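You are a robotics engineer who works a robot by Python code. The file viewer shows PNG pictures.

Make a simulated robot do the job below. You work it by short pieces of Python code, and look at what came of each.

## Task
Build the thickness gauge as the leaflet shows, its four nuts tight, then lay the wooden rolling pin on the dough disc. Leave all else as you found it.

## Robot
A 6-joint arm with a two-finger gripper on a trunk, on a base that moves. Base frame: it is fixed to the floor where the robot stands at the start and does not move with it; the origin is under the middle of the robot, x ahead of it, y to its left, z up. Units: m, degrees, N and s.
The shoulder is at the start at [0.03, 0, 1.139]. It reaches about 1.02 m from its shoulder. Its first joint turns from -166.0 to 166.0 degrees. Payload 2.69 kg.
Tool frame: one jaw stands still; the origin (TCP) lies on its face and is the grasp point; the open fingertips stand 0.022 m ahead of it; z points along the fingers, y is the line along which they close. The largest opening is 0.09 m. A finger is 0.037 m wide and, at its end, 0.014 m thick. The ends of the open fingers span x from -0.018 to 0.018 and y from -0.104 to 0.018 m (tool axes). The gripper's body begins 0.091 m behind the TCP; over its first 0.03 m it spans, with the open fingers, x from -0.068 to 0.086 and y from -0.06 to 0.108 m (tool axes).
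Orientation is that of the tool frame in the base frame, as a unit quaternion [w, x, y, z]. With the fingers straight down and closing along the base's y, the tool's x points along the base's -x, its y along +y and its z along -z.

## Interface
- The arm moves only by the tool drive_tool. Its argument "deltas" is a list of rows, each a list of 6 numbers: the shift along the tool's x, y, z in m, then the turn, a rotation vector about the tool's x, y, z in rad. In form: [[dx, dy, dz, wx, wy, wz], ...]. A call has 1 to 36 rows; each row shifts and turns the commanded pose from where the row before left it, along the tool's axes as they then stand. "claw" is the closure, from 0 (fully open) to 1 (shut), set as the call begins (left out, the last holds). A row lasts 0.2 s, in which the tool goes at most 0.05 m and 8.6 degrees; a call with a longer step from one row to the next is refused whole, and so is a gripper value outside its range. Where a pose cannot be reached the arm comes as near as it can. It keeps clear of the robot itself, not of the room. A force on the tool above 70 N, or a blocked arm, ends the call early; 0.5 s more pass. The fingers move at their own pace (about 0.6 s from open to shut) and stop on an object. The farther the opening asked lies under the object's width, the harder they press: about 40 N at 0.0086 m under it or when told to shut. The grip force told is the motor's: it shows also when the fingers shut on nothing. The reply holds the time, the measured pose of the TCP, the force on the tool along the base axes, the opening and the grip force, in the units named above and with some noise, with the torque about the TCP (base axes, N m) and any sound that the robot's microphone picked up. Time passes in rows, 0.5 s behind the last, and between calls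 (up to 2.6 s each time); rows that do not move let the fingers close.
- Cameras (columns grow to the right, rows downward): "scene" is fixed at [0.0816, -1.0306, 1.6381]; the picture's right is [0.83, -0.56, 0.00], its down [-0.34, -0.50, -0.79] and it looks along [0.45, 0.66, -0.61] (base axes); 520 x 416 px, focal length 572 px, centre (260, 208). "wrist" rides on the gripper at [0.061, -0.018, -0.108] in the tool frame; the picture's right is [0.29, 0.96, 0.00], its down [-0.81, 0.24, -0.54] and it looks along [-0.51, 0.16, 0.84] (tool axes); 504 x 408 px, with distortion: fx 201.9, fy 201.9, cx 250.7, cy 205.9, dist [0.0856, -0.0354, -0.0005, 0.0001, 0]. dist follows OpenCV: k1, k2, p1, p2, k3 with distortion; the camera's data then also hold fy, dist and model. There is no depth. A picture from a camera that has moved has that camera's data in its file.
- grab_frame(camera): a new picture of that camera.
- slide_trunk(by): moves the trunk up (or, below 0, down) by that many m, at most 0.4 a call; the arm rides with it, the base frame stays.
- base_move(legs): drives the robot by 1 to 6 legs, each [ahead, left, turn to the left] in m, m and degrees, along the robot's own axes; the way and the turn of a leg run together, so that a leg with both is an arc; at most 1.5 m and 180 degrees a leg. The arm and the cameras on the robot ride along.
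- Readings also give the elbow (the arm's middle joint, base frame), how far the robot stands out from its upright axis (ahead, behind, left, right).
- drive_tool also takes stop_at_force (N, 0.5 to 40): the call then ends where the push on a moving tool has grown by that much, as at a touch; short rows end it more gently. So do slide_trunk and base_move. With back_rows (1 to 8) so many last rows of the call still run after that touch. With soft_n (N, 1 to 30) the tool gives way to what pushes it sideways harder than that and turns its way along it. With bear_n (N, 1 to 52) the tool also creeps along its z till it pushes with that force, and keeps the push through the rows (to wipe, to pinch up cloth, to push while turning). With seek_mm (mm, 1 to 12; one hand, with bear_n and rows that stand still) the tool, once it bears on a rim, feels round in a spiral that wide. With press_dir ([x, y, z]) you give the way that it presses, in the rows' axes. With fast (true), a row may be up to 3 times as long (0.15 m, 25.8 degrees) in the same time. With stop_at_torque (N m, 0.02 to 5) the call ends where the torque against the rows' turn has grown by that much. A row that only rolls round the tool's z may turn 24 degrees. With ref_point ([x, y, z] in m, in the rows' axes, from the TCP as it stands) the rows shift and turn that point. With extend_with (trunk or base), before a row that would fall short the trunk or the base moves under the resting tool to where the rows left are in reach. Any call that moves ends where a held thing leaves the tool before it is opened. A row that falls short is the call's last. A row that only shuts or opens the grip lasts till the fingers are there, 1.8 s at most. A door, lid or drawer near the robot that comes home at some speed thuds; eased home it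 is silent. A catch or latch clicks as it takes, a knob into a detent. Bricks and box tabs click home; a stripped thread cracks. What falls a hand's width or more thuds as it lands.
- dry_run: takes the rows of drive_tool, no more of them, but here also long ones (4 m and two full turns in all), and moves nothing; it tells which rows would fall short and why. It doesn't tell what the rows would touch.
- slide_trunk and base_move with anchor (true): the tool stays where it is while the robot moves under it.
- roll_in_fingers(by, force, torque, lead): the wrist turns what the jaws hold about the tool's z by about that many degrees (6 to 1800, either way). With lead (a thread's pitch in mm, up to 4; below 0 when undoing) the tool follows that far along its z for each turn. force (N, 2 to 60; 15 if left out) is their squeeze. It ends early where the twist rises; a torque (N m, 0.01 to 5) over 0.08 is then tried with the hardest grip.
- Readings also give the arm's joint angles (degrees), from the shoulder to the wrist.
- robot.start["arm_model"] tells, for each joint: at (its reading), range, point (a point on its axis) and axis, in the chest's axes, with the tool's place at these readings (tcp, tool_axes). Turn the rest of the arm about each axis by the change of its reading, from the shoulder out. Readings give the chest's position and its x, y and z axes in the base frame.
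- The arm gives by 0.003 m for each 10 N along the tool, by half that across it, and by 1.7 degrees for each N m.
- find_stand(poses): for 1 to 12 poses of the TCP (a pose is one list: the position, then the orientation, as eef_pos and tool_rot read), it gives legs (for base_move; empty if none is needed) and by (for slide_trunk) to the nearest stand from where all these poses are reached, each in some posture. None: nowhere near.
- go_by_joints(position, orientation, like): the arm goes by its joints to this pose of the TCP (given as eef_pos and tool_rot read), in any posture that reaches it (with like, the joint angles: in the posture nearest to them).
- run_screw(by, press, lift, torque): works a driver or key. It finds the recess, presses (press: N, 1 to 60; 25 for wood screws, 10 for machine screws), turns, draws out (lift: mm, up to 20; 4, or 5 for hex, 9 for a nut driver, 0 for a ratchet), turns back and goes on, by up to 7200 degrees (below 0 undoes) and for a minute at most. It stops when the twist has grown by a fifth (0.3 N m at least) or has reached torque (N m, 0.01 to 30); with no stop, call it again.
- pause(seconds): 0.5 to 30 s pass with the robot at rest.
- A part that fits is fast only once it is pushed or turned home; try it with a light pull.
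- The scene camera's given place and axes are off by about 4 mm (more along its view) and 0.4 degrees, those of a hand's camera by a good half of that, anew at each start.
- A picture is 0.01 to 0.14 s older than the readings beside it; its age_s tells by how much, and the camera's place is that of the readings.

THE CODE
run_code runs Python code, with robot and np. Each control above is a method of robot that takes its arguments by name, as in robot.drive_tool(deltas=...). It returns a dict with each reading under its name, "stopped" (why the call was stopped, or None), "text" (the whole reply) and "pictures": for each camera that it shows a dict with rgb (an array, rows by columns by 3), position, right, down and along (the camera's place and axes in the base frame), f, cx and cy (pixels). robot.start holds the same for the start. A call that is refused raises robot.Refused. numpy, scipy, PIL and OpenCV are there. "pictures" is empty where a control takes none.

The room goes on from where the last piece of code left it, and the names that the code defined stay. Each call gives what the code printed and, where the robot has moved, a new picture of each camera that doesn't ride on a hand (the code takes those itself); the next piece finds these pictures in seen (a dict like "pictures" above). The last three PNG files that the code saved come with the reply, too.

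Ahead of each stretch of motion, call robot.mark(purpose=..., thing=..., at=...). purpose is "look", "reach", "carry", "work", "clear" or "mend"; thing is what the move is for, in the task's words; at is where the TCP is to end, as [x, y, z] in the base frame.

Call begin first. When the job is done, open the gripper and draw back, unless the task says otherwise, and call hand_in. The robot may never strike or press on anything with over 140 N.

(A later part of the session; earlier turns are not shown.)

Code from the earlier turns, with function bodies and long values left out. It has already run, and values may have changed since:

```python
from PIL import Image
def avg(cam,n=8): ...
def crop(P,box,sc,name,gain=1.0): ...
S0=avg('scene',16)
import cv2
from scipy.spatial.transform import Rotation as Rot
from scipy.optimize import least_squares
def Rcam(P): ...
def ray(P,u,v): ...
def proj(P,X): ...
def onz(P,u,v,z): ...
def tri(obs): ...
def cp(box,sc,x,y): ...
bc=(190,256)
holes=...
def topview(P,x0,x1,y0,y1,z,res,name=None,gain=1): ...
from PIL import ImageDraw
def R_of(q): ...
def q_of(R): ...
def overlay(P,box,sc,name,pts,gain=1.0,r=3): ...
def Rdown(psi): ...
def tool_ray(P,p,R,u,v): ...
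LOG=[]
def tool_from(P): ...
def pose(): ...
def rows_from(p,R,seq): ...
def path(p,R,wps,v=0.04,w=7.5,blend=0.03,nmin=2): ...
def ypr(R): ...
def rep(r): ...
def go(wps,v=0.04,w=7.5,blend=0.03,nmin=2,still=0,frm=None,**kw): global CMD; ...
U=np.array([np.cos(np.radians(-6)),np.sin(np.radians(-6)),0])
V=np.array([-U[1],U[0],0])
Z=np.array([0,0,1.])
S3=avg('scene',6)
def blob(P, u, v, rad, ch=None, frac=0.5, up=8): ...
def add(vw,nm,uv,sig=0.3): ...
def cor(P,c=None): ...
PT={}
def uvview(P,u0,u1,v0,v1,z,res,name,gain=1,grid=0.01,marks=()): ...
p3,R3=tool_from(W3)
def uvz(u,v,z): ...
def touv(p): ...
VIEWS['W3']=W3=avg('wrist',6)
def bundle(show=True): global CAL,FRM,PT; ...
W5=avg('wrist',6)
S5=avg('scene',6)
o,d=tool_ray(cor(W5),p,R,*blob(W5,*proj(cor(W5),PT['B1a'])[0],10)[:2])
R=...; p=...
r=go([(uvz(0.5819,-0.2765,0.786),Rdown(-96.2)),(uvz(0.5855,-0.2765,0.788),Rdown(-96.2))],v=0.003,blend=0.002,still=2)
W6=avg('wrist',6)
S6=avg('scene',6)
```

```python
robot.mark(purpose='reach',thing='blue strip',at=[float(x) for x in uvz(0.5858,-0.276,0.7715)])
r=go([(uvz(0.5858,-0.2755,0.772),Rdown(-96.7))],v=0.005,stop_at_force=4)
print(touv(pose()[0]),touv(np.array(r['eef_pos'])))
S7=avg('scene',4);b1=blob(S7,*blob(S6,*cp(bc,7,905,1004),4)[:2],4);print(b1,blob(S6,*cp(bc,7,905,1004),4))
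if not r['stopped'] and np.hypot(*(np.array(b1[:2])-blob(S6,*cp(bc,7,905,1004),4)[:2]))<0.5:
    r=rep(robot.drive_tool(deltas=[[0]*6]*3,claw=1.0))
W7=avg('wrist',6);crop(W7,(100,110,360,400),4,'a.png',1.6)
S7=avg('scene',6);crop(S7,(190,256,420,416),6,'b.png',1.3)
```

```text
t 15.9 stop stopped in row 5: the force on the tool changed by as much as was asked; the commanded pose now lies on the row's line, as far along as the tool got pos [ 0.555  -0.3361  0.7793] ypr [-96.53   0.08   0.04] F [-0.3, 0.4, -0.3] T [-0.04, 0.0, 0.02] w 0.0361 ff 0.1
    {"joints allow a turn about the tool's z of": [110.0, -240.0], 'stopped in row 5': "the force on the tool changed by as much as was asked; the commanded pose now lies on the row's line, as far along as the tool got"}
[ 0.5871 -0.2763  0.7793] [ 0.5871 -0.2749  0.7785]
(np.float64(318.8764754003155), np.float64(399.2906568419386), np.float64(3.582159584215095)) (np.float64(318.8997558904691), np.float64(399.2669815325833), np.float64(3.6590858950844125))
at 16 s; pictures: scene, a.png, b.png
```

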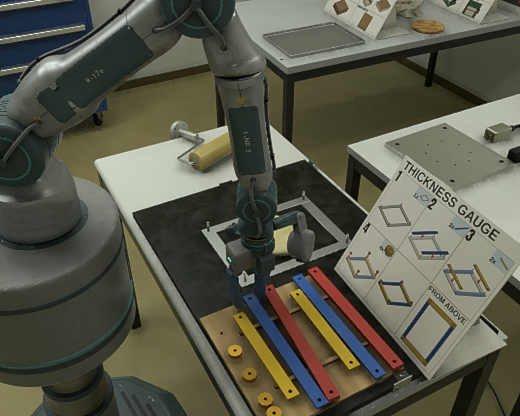

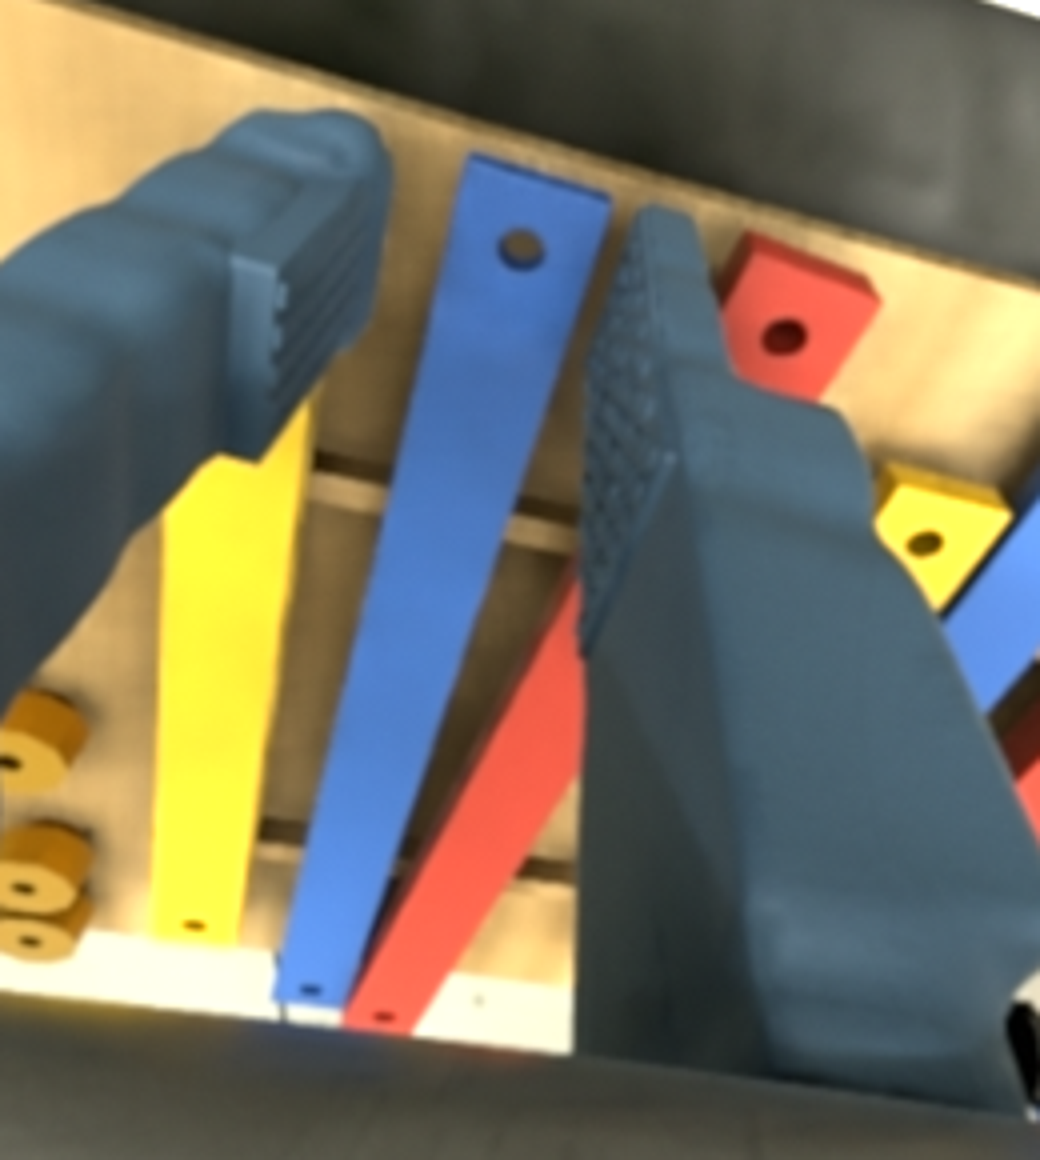

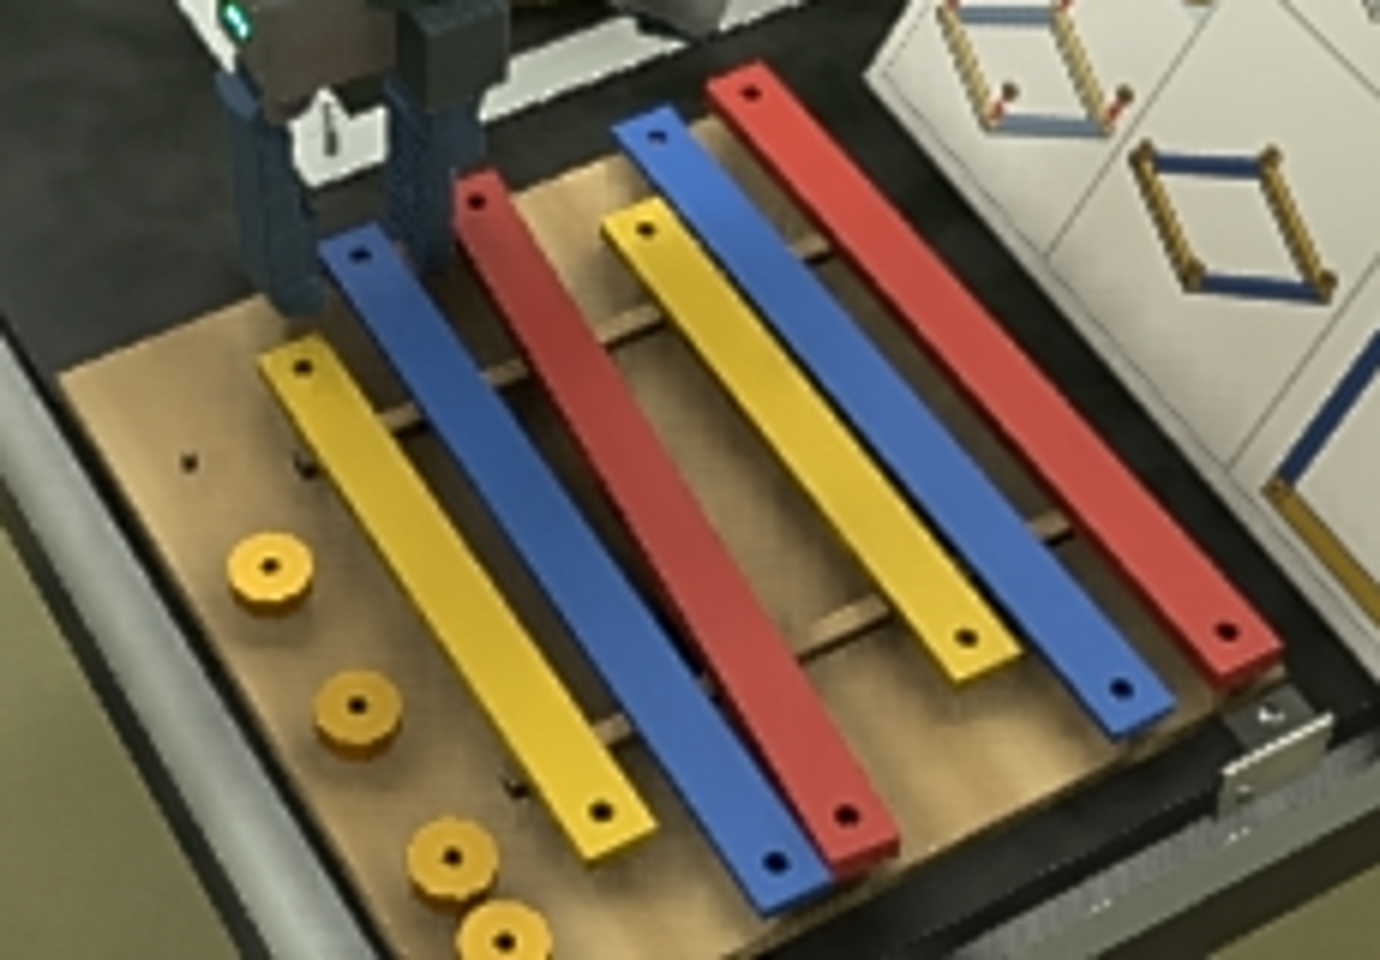

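```python
def t2(S,sxy,ssc,W,wxy,wr=4):
    X,e=tri([(cor(S),*blob(S,*cp(bc,ssc,*sxy),3.5)[:2]),(cor(W),*blob(W,*cp((100,110),4,*wxy),wr)[:2])]);return touv(X),e
print(t2(S7,(847,815),6,W7,(384,1017),3.5));print(t2(S7,(776,861),6,W7,(310,990),3.5));print(t2(S7,(476,201),6,W7,(784,337),9));print(t2(S7,(359,254),6,W7,(521,249),9))
crop(S7,(300,365,355,416),18,'a.png',1.5);crop(W7,(155,320,225,375),16,'b.png',1.6)
```

```text
(array([ 0.5904, -0.544 ,  0.7656]), [0.0002, 0.0002])
(array([ 0.5656, -0.5446,  0.7605]), [0.0003, 0.0003])
(array([ 0.6176, -0.2734,  0.765 ]), [0.0002, 0.0002])
(array([ 0.5716, -0.2725,  0.7603]), [0.0, 0.0])
at 16 s; pictures: a.png, b.png
```

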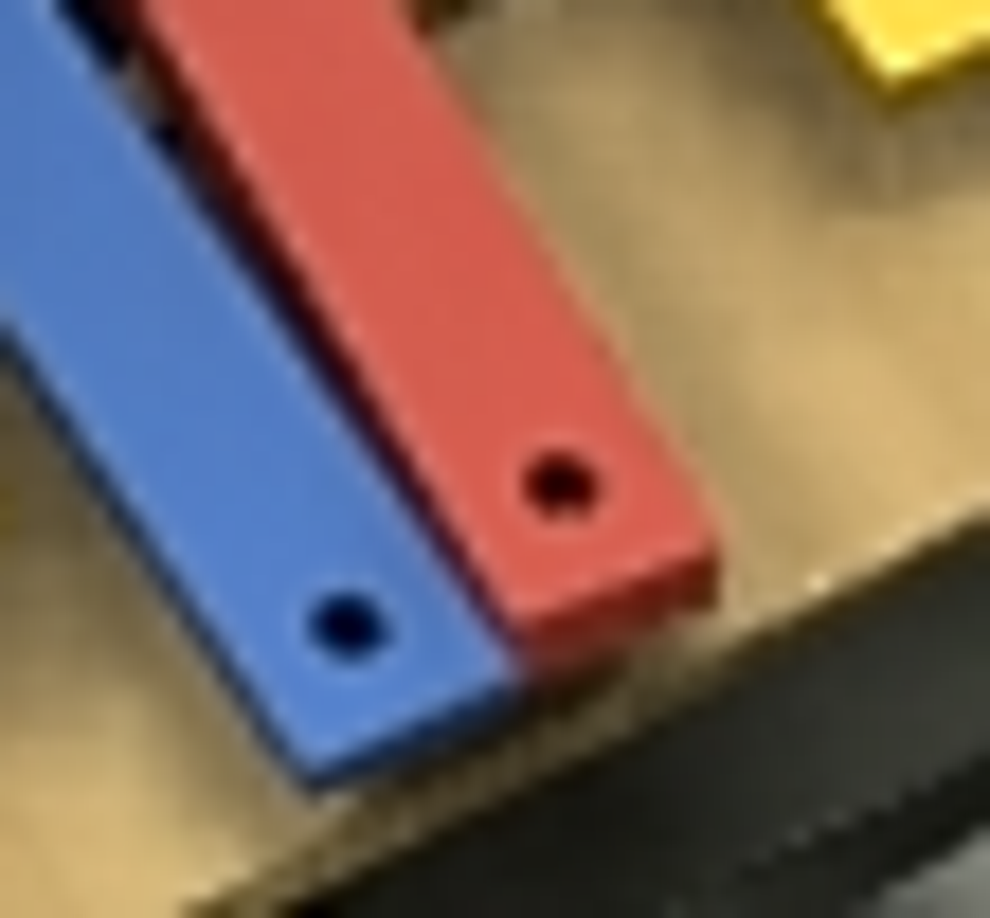

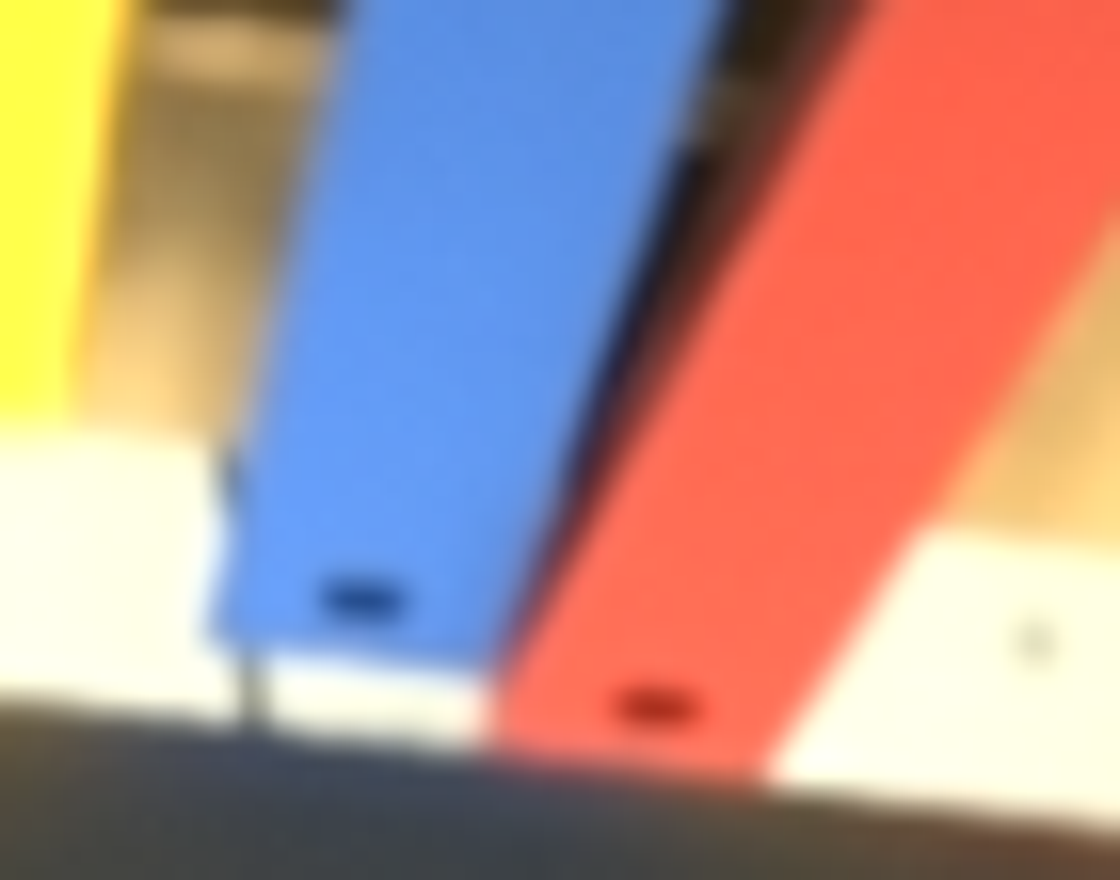

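```python
r=go([(uvz(0.5855,-0.2763,0.773),Rdown(-97.2))],v=0.004,stop_at_force=6)
print(touv(pose()[0]),touv(np.array(r['eef_pos'])))
if not r['stopped']:
    r=rep(robot.drive_tool(deltas=[[0]*6]*3,claw=1.0))
W7=avg('wrist',6);crop(W7,(100,110,360,400),4,'a.png',1.6)
S7=avg('scene',6);crop(S7,(190,256,420,416),6,'b.png',1.3)
```

```text
t 17.0 stop None pos [ 0.5525 -0.3377  0.7725] ypr [-97.13   0.03  -0.03] F [0.5, 0.7, 0.4] T [0.04, -0.02, 0.04] w 0.0361 ff 0.1
    {"joints allow a turn about the tool's z of": [110.0, -240.0]}
[ 0.5848 -0.2781  0.7725] [ 0.5853 -0.2763  0.7732]
t 18.2 stop None pos [ 0.5528 -0.3375  0.7725] ypr [-97.14   0.06  -0.1 ] F [0.0, -0.2, -0.1] T [0.0, 0.01, 0.02] w 0.0001 ff 30.1
    {'mean force': [-0.09, -0.01, 0.06], "joints allow a turn about the tool's z of": [110.0, -240.0]}
at 18 s; pictures: scene, a.png, b.png
```

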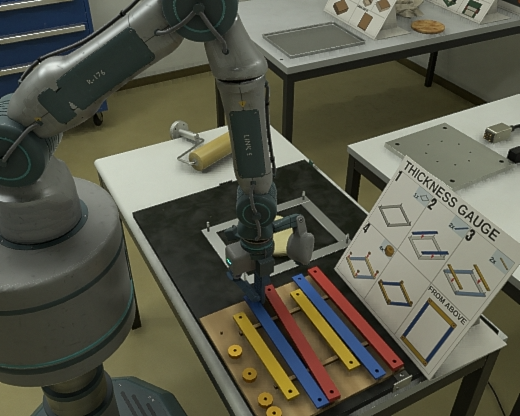

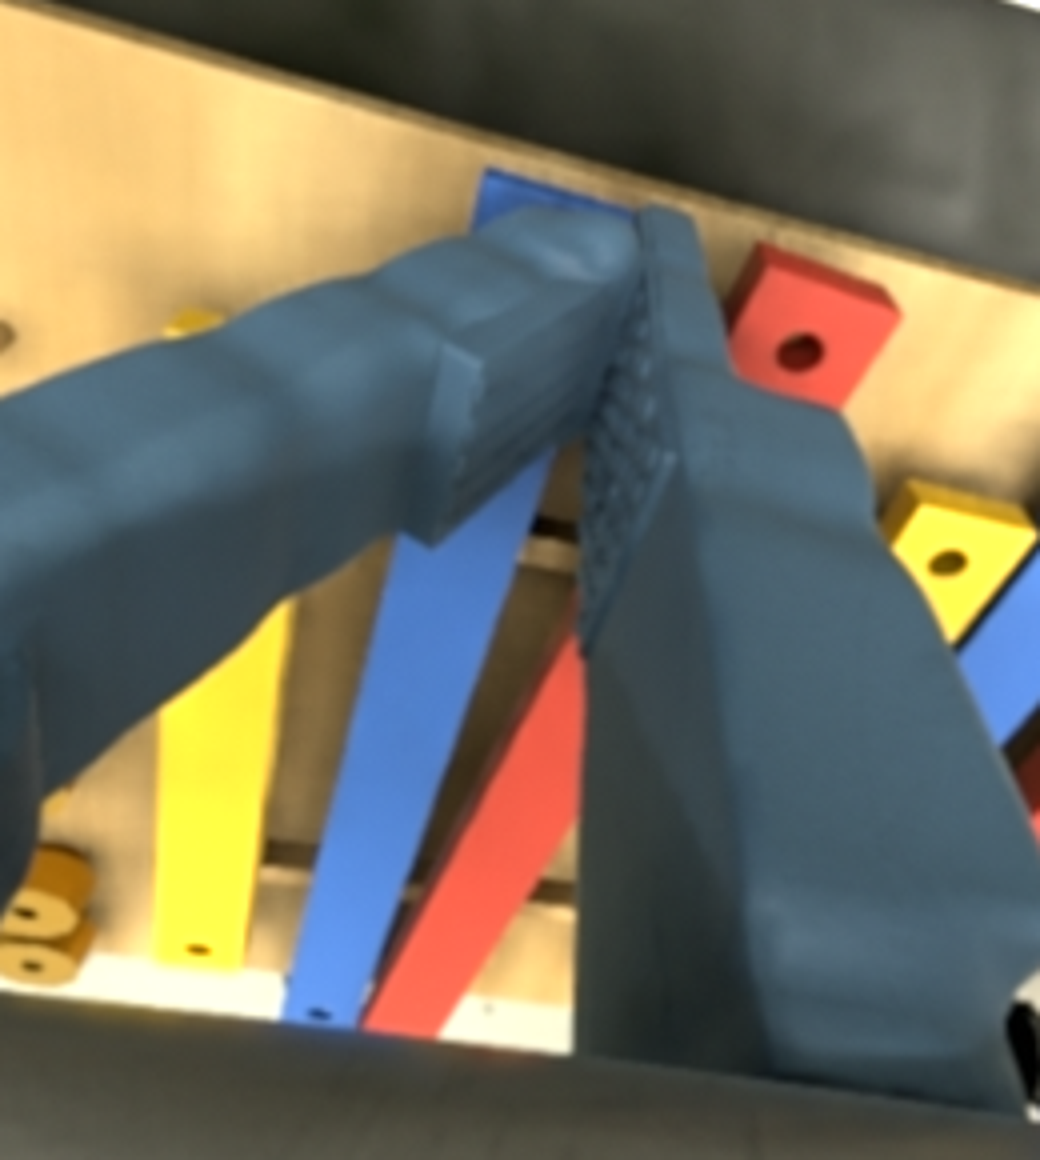

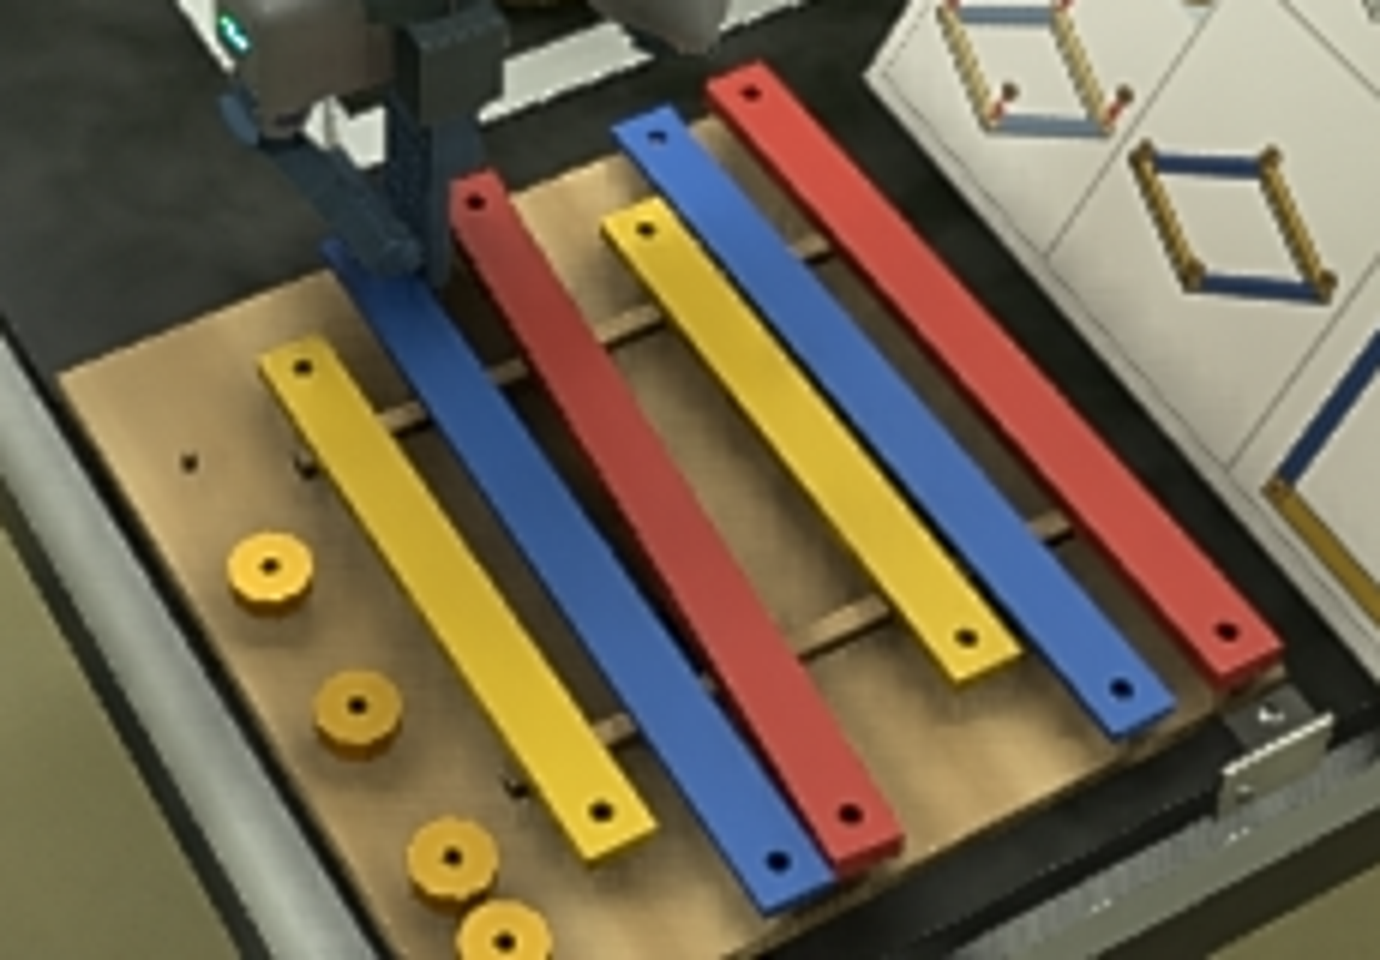

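```python
def yzview(P,p,R,x,y0=-0.075,y1=0.035,z0=-0.06,z1=0.035,res=0.0002,gain=2.2):
    ys=np.arange(y0,y1,res);zs=np.arange(z0,z1,res);B,A=np.meshgrid(zs,ys,indexing='ij')
    X=p+np.c_[np.full(A.size,x),A.ravel(),B.ravel()]@R.T;uv=proj(cor(P),X).astype(np.float32)
    im=Image.fromarray(cv2.remap(np.clip(P['rgb']*gain,0,255).astype(np.uint8),uv[:,0].reshape(A.shape),uv[:,1].reshape(A.shape),cv2.INTER_CUBIC));d=ImageDraw.Draw(im)
    for a in np.arange(-0.07,0.031,0.01):
        d.text(((a-y0)/res-8,2),'%d'%round(a*1e3),fill=(0,255,0))
        for b in np.arange(-0.05,0.031,0.01):
            x_,y_=(a-y0)/res,(b-z0)/res;d.ellipse([x_-1,y_-1,x_+1,y_+1],fill=(0,255,0))
    for b in np.arange(-0.05,0.031,0.01): d.text((2,(b-z0)/res-5),'%d'%round(b*1e3),fill=(0,255,0))
    return np.array(im)
p7,R7=tool_from(W7)
im=np.vstack([np.hstack([yzview(W3,p3,R3,0.015),yzview(W3,p3,R3,-0.015),yzview(S3,p3,R3,-0.015)]),np.hstack([yzview(W7,p7,R7,0.015),yzview(W7,p7,R7,-0.015),yzview(S7,p7,R7,-0.015)])])
Image.fromarray(im).save('a.png')
```

```text
at 18 s; pictures: a.png
```

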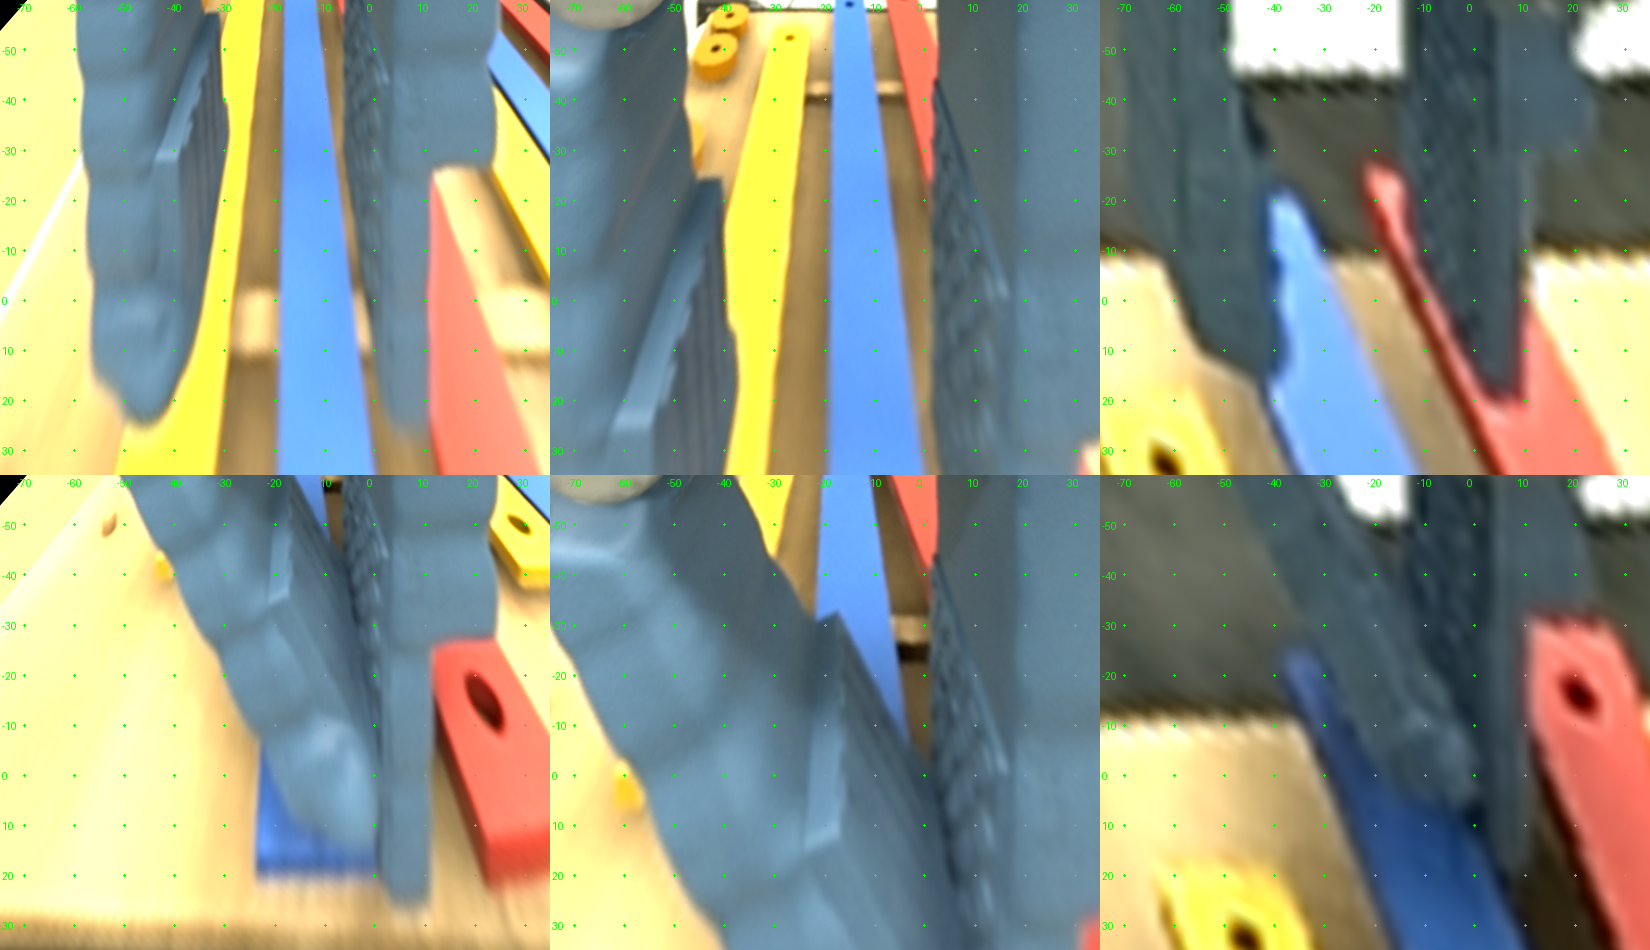

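```python
def Rt(psi,th=0,ph=0): return Rdown(psi)@Rot.from_euler('y',ph,degrees=True).as_matrix()@Rot.from_euler('x',-th,degrees=True).as_matrix()
def claw(w): return float(1-w/0.09)
def where(r): print('uv',touv(pose()[0]),touv(np.array(r['eef_pos'])))
robot.mark(purpose='mend',thing='blue strip',at=[float(x) for x in uvz(0.5852,-0.277,0.7675)])
p,R=pose()
r=go([(p+0.003*Z+0.0005*U+0.001*V,Rt(-97.2,2))],v=0.004);where(r)
r=rep(robot.drive_tool(deltas=[[0]*6],claw=claw(0.034)))
r=go([(uvz(0.5852,-0.277,0.7672),Rt(-97.2,6))],v=0.003,stop_at_force=6);where(r)
W8=avg('wrist',6);crop(W8,(100,110,360,400),4,'a.png',1.6)
S8=avg('scene',6);crop(S8,(190,256,420,416),6,'b.png',1.3)
```

```text
t 19.2 stop None pos [ 0.5543 -0.3342  0.7763] ypr [-97.07   0.02   1.78] F [-0.2, -0.4, 0.0] T [0.02, 0.01, 0.01] w 0.0001 ff 30.1
    {"joints allow a turn about the tool's z of": [130.0, -230.0]}
uv [ 0.5862 -0.2745  0.7763] [ 0.586  -0.2743  0.7755]
t 20.0 stop None pos [ 0.5531 -0.3346  0.7767] ypr [-97.16   0.04   1.62] F [0.5, -0.1, 1.5] T [0.0, 0.04, 0.01] w 0.0338 ff 0.2
    {'mean force': [0.18, 0.06, 0.7], "joints allow a turn about the tool's z of": [130.0, -230.0]}
t 21.4 stop stopped in row 5: the force on the tool changed by as much as was asked; the commanded pose now lies on the row's line, as far along as the tool got pos [ 0.5521 -0.3345  0.775 ] ypr [-96.7   -0.31   2.73] F [0.4, -0.3, 6.6] T [-0.06, 0.23, -0.02] w 0.0338 ff 0.1
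    {"joints allow a turn about the tool's z of": [200.0, -200.0], 'stopped in row 5': "the force on the tool changed by as much as was asked; the commanded pose now lies on the row's line, as far along as the tool got"}
uv [ 0.584  -0.2749  0.775 ] [ 0.5836 -0.2754  0.7749]
at 21 s; pictures: scene, a.png, b.png
```

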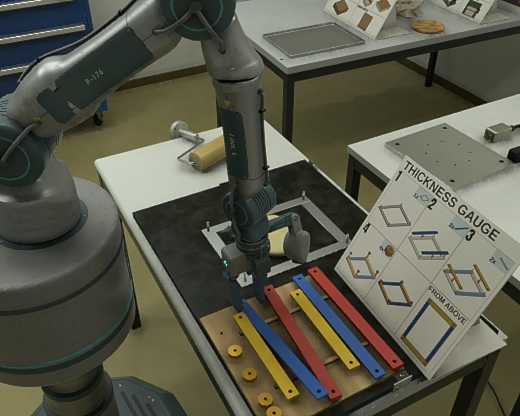

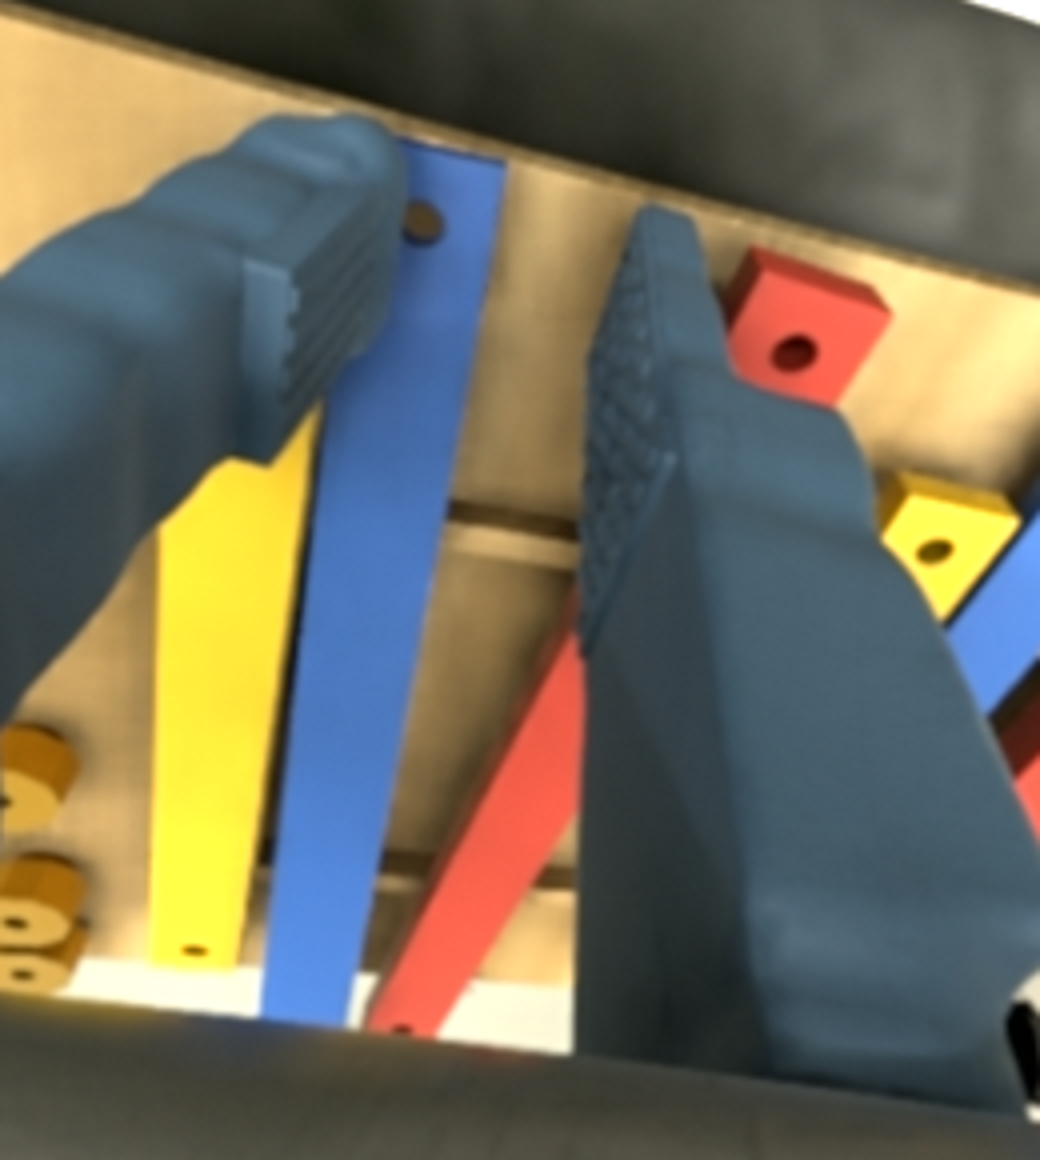

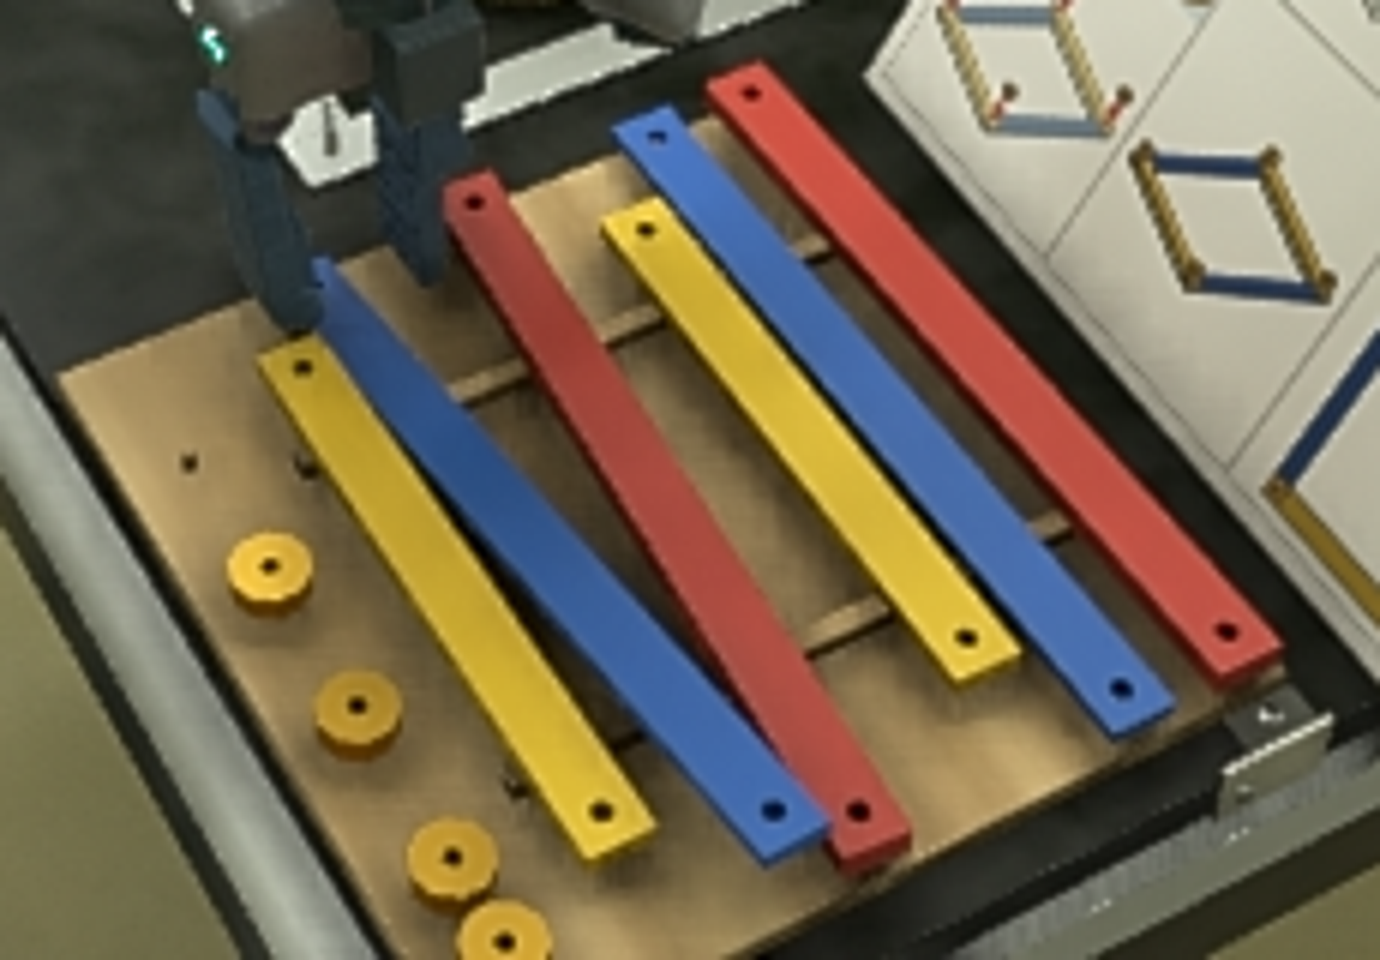

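```python
p,R=pose()
robot.mark(purpose='mend',thing='blue strip',at=[float(x) for x in uvz(0.569,-0.275,0.793)])
r=go([(p+0.012*Z,Rt(-96.8,3)),(uvz(0.580,-0.275,0.792),Rt(-96,5)),(uvz(0.5675,-0.275,0.792),Rt(-94,9))],v=0.004,w=2,blend=0.003,still=2);where(r)
W8=avg('wrist',6);crop(W8,(100,110,360,400),4,'a.png',1.6)
S8=avg('scene',6);crop(S8,(190,256,420,416),6,'b.png',1.3)
uvview(cor(W8),0.50,0.65,-0.36,-0.18,PT['B1a'][2],0.00015,'c.png',1.5)
```

```text
t 24.1 stop None pos [ 0.5461 -0.3368  0.7884] ypr [-96.25   0.36   6.16] F [0.5, -0.1, -0.4] T [0.01, -0.01, 0.0] w 0.0336 ff 0.1
    {'mean force': [0.16, 0.45, 0.46], "joints allow a turn about the tool's z of": [250.0, -120.0]}
uv [ 0.5783 -0.2779  0.7884] [ 0.5785 -0.2776  0.7888]
at 24 s; pictures: scene, a.png, b.png, c.png
```

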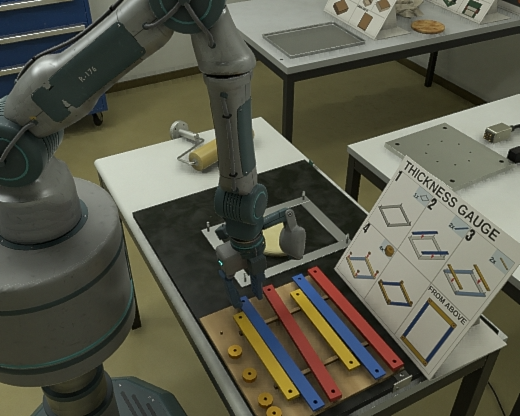

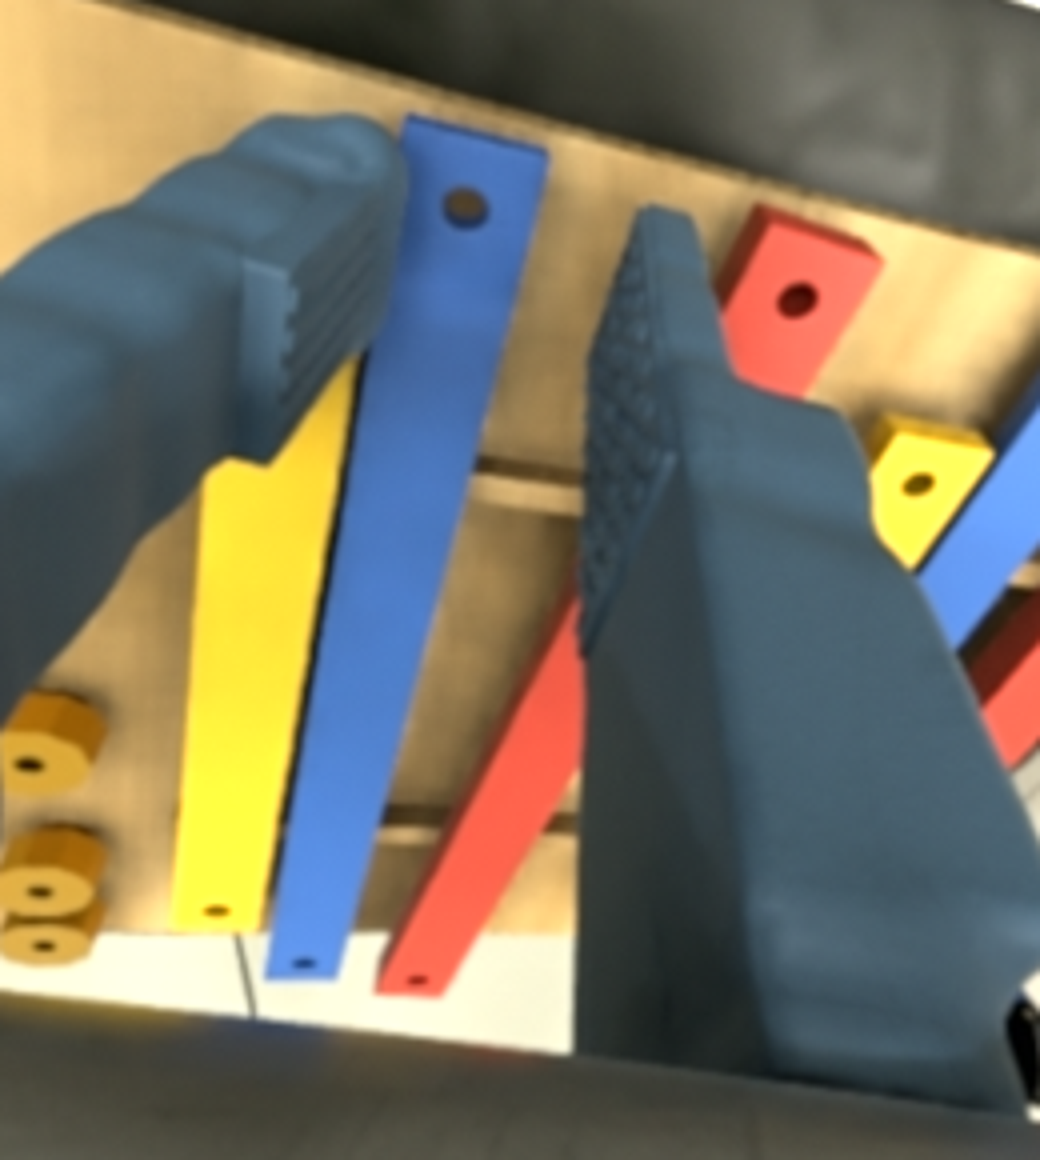

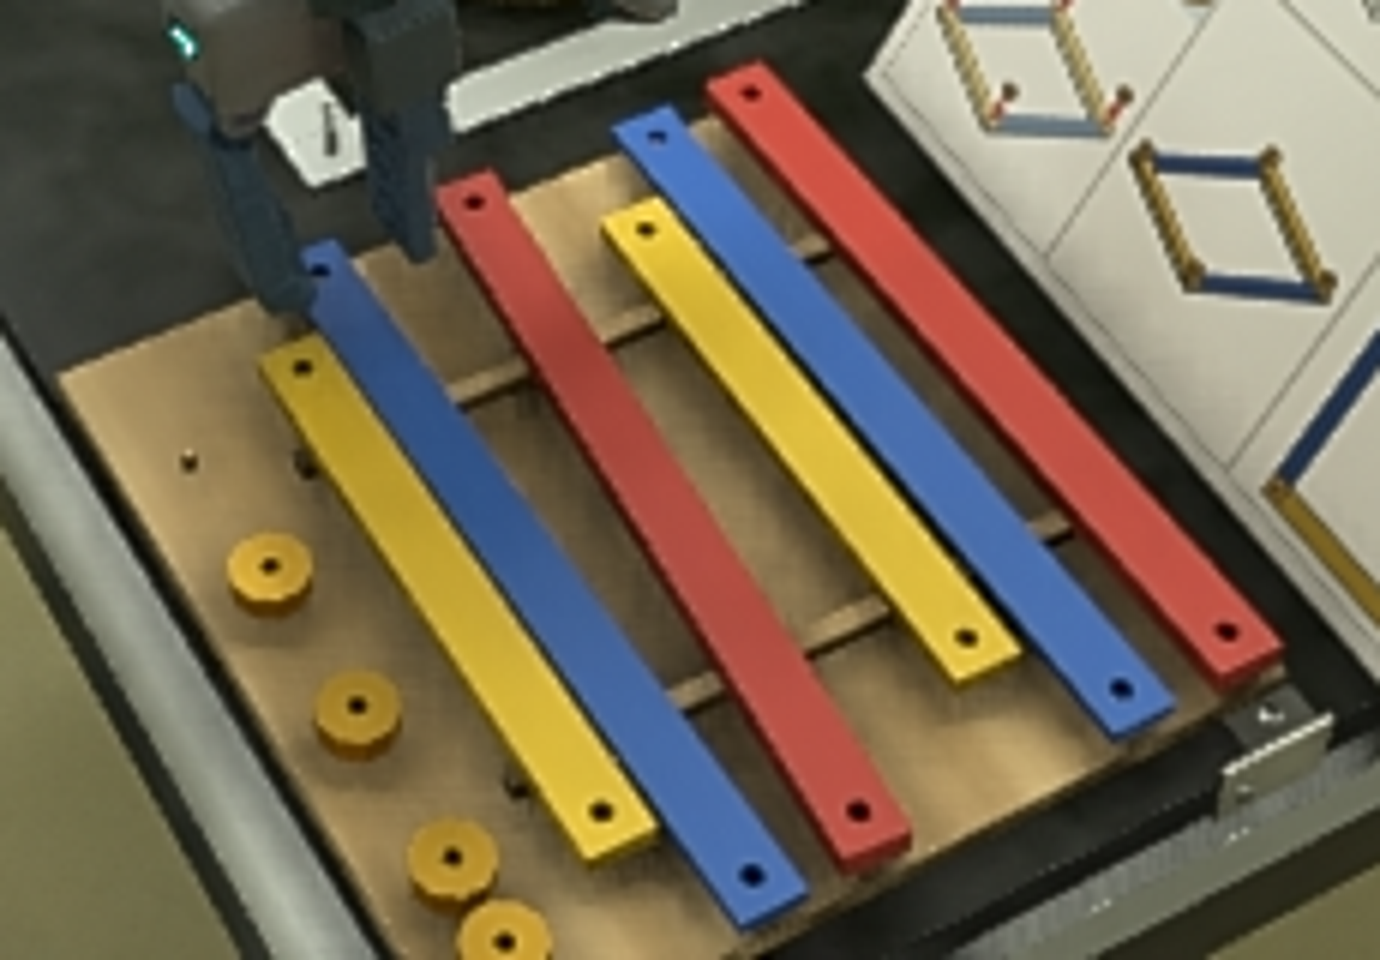

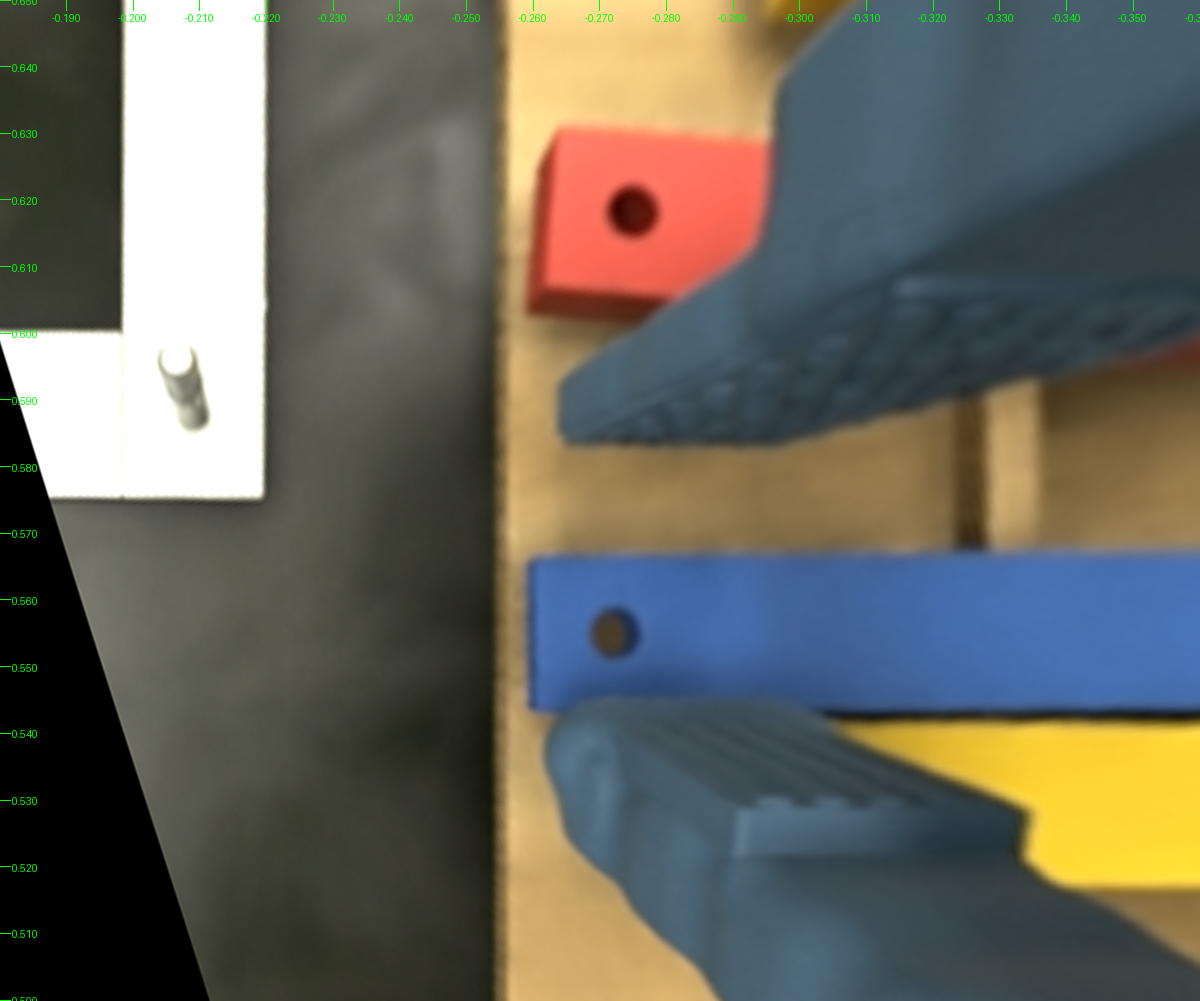

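```python
print(r['text'])
AM=robot.start['arm_model']
def fk(q):
    R=np.eye(3);t=np.zeros(3)
    for i in range(7):
        a=np.array(AM['axis'][i]);
        if not a.any():continue
        Ri=Rot.from_rotvec(a/np.linalg.norm(a)*np.radians(q[i]-AM['at'][i])).as_matrix();c=np.array(AM['point'][i])
        t=t+R@(c-Ri@c);R=R@Ri
    return R@np.array(AM['tcp'])+t,R@Rot.from_matrix(np.array(AM['tool_axes']).T).as_matrix()
def ik(p,R,chest,q0=(30,30,0,120,0,35,0)):
    def f(q):
        a,B=fk(q);return np.r_[(a+chest-p)*5,Rot.from_matrix(R.T@B).as_rotvec(),q[2]]
    s=least_squares(f,np.array(q0,float));return s.x.round(0),round(s.cost,6)
ch=np.array(r['chest position'])
for dz in(0,-0.12,-0.18):
    print(dz)
    for nm,p,R in [('B1',uvz(0.568,-0.276,0.77),Rt(-96,10)),('B1up',uvz(0.568,-0.276,0.82),Rt(-96,10)),('Y1',uvz(0.54,-0.41,0.77),Rt(-96,10)),('NL',uvz(0.6,0,0.77),Rt(-6,10)),('NLup',uvz(0.6,0,0.83),Rt(-6,10)),('mid',uvz(0.606,-0.11,0.77),Rt(-96,10)),('midup',uvz(0.606,-0.11,0.83),Rt(-96,10)),('nut',uvz(0.49,-0.38,0.77),Rt(-96,8)),('FR',uvz(0.865,-0.21,0.77),Rt(-6,0))]:
        print('  ',nm,ik(p,R,ch+dz*Z))
```

```text
clock: 24.1
eef_pos: [0.5463, -0.3365, 0.7888]
tool_rot: [0.038, 0.744, 0.666, 0.037]
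wrist_force: [0.5, -0.1, -0.4]
mean force: [0.16, 0.45, 0.46]
torque: [0.01, -0.01, 0.0]
gripper_width: 0.0336
finger_force: 0.1
joint angles: [37.8, 45.0, 0.0, 131.3, 112.8, 3.8, -54.1]
elbow: [0.4704, -0.2946, 1.3984]
joints allow a turn about the tool's z of: [250.0, -120.0]
trunk travel left (down, up): [-0.208, 0.332]
robot x, y, heading: [0.1878, -0.1047, 0.1]
stands out: [0.46, 0.27, 0.27, 0.328]
chest position: [0.1922, -0.1025, 1.1396]
chest axes: [[1.0, 0.0019, -0.0025], [-0.0019, 1.0, 0.0016], [0.0025, -0.0016, 1.0]]
0
   B1 (array([ 39.,  48.,   0., 134., -28., -12.,  84.]), np.float64(0.0))
   B1up (array([ 39.,  40.,   0., 136., 130.,   7., -73.]), np.float64(0.0))
   Y1 (array([  57.,   50.,    0.,  122., -100.,   -8.,  140.]), np.float64(0.0))
   NL (array([  0.,  49.,  -0., 131., -86., -10.,  92.]), np.float64(0.0))
   NLup (array([  0.,  39.,   0., 134.,  58.,  12., -51.]), np.float64(0.0))
   mid (array([ 11.,  48.,  -0., 137.,  -3., -15.,  88.]), np.float64(0.0))
   midup (array([ 11.,  38.,  -0., 140.,  -6.,  -7.,  91.]), np.float64(0.0))
   nut (array([ 59.,  49.,   0., 130., -59.,  -7.,  96.]), np.float64(0.0))
   FR (array([ 18.,  65.,   0.,  76.,  -0.,  39., -11.]), np.float64(0.0))
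-0.12
   B1 (array([ 39.,  28.,  -0., 138.,  44.,   8.,  13.]), np.float64(0.0))
   B1up (array([ 39.,  21.,  -0., 137.,  22.,  15.,  36.]), np.float64(0.0))
   Y1 (array([ 57.,  33.,   0., 126.,  27.,  17.,  13.]), np.float64(0.0))
   NL (array([  0.,  30.,   0., 135.,  35.,  18., -27.]), np.float64(0.0))
   NLup (array([  0.,  21.,   0., 135.,  23.,  26., -15.]), np.float64(0.0))
   mid (array([ 11.,  27.,   0., 141.,  23.,   2.,  62.]), np.float64(0.0))
   midup (array([ 11.,  17.,  -0., 140.,   4.,  12.,  81.]), np.float64(0.0))
   nut (array([ 59.,  29.,   0., 134.,  29.,  13.,   9.]), np.float64(0.0))
   FR (array([ 18.,  53.,  -0.,  80.,  -0.,  47., -11.]), np.float64(0.0))
-0.18
   B1 (array([ 39.,  19.,   0., 137.,  19.,  16.,  38.]), np.float64(0.0))
   B1up (array([ 39.,  12.,  -0., 136.,  13.,  25.,  45.]), np.float64(0.0))
   Y1 (array([ 57.,  25.,   0., 126.,  19.,  24.,  22.]), np.float64(0.0))
   NL (array([  0.,  21.,  -0., 135.,  23.,  26., -15.]), np.float64(0.0))
   NLup (array([  0.,  12.,  -0., 133.,  17.,  35.,  -8.]), np.float64(0.0))
   mid (array([ 11.,  17.,   0., 140.,   4.,  12.,  81.]), np.float64(0.0))
   midup (array([ 11.,   9.,   0., 138.,   2.,  23.,  83.]), np.float64(0.0))
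   nut (array([ 59.,  21.,  -0., 134.,  17.,  22.,  22.]), np.float64(0.0))
   FR (array([ 18.,  48.,   0.,  79.,  -0.,  53., -11.]), np.float64(0.0))
at 24 s; pictures: none, as the robot has not moved
```

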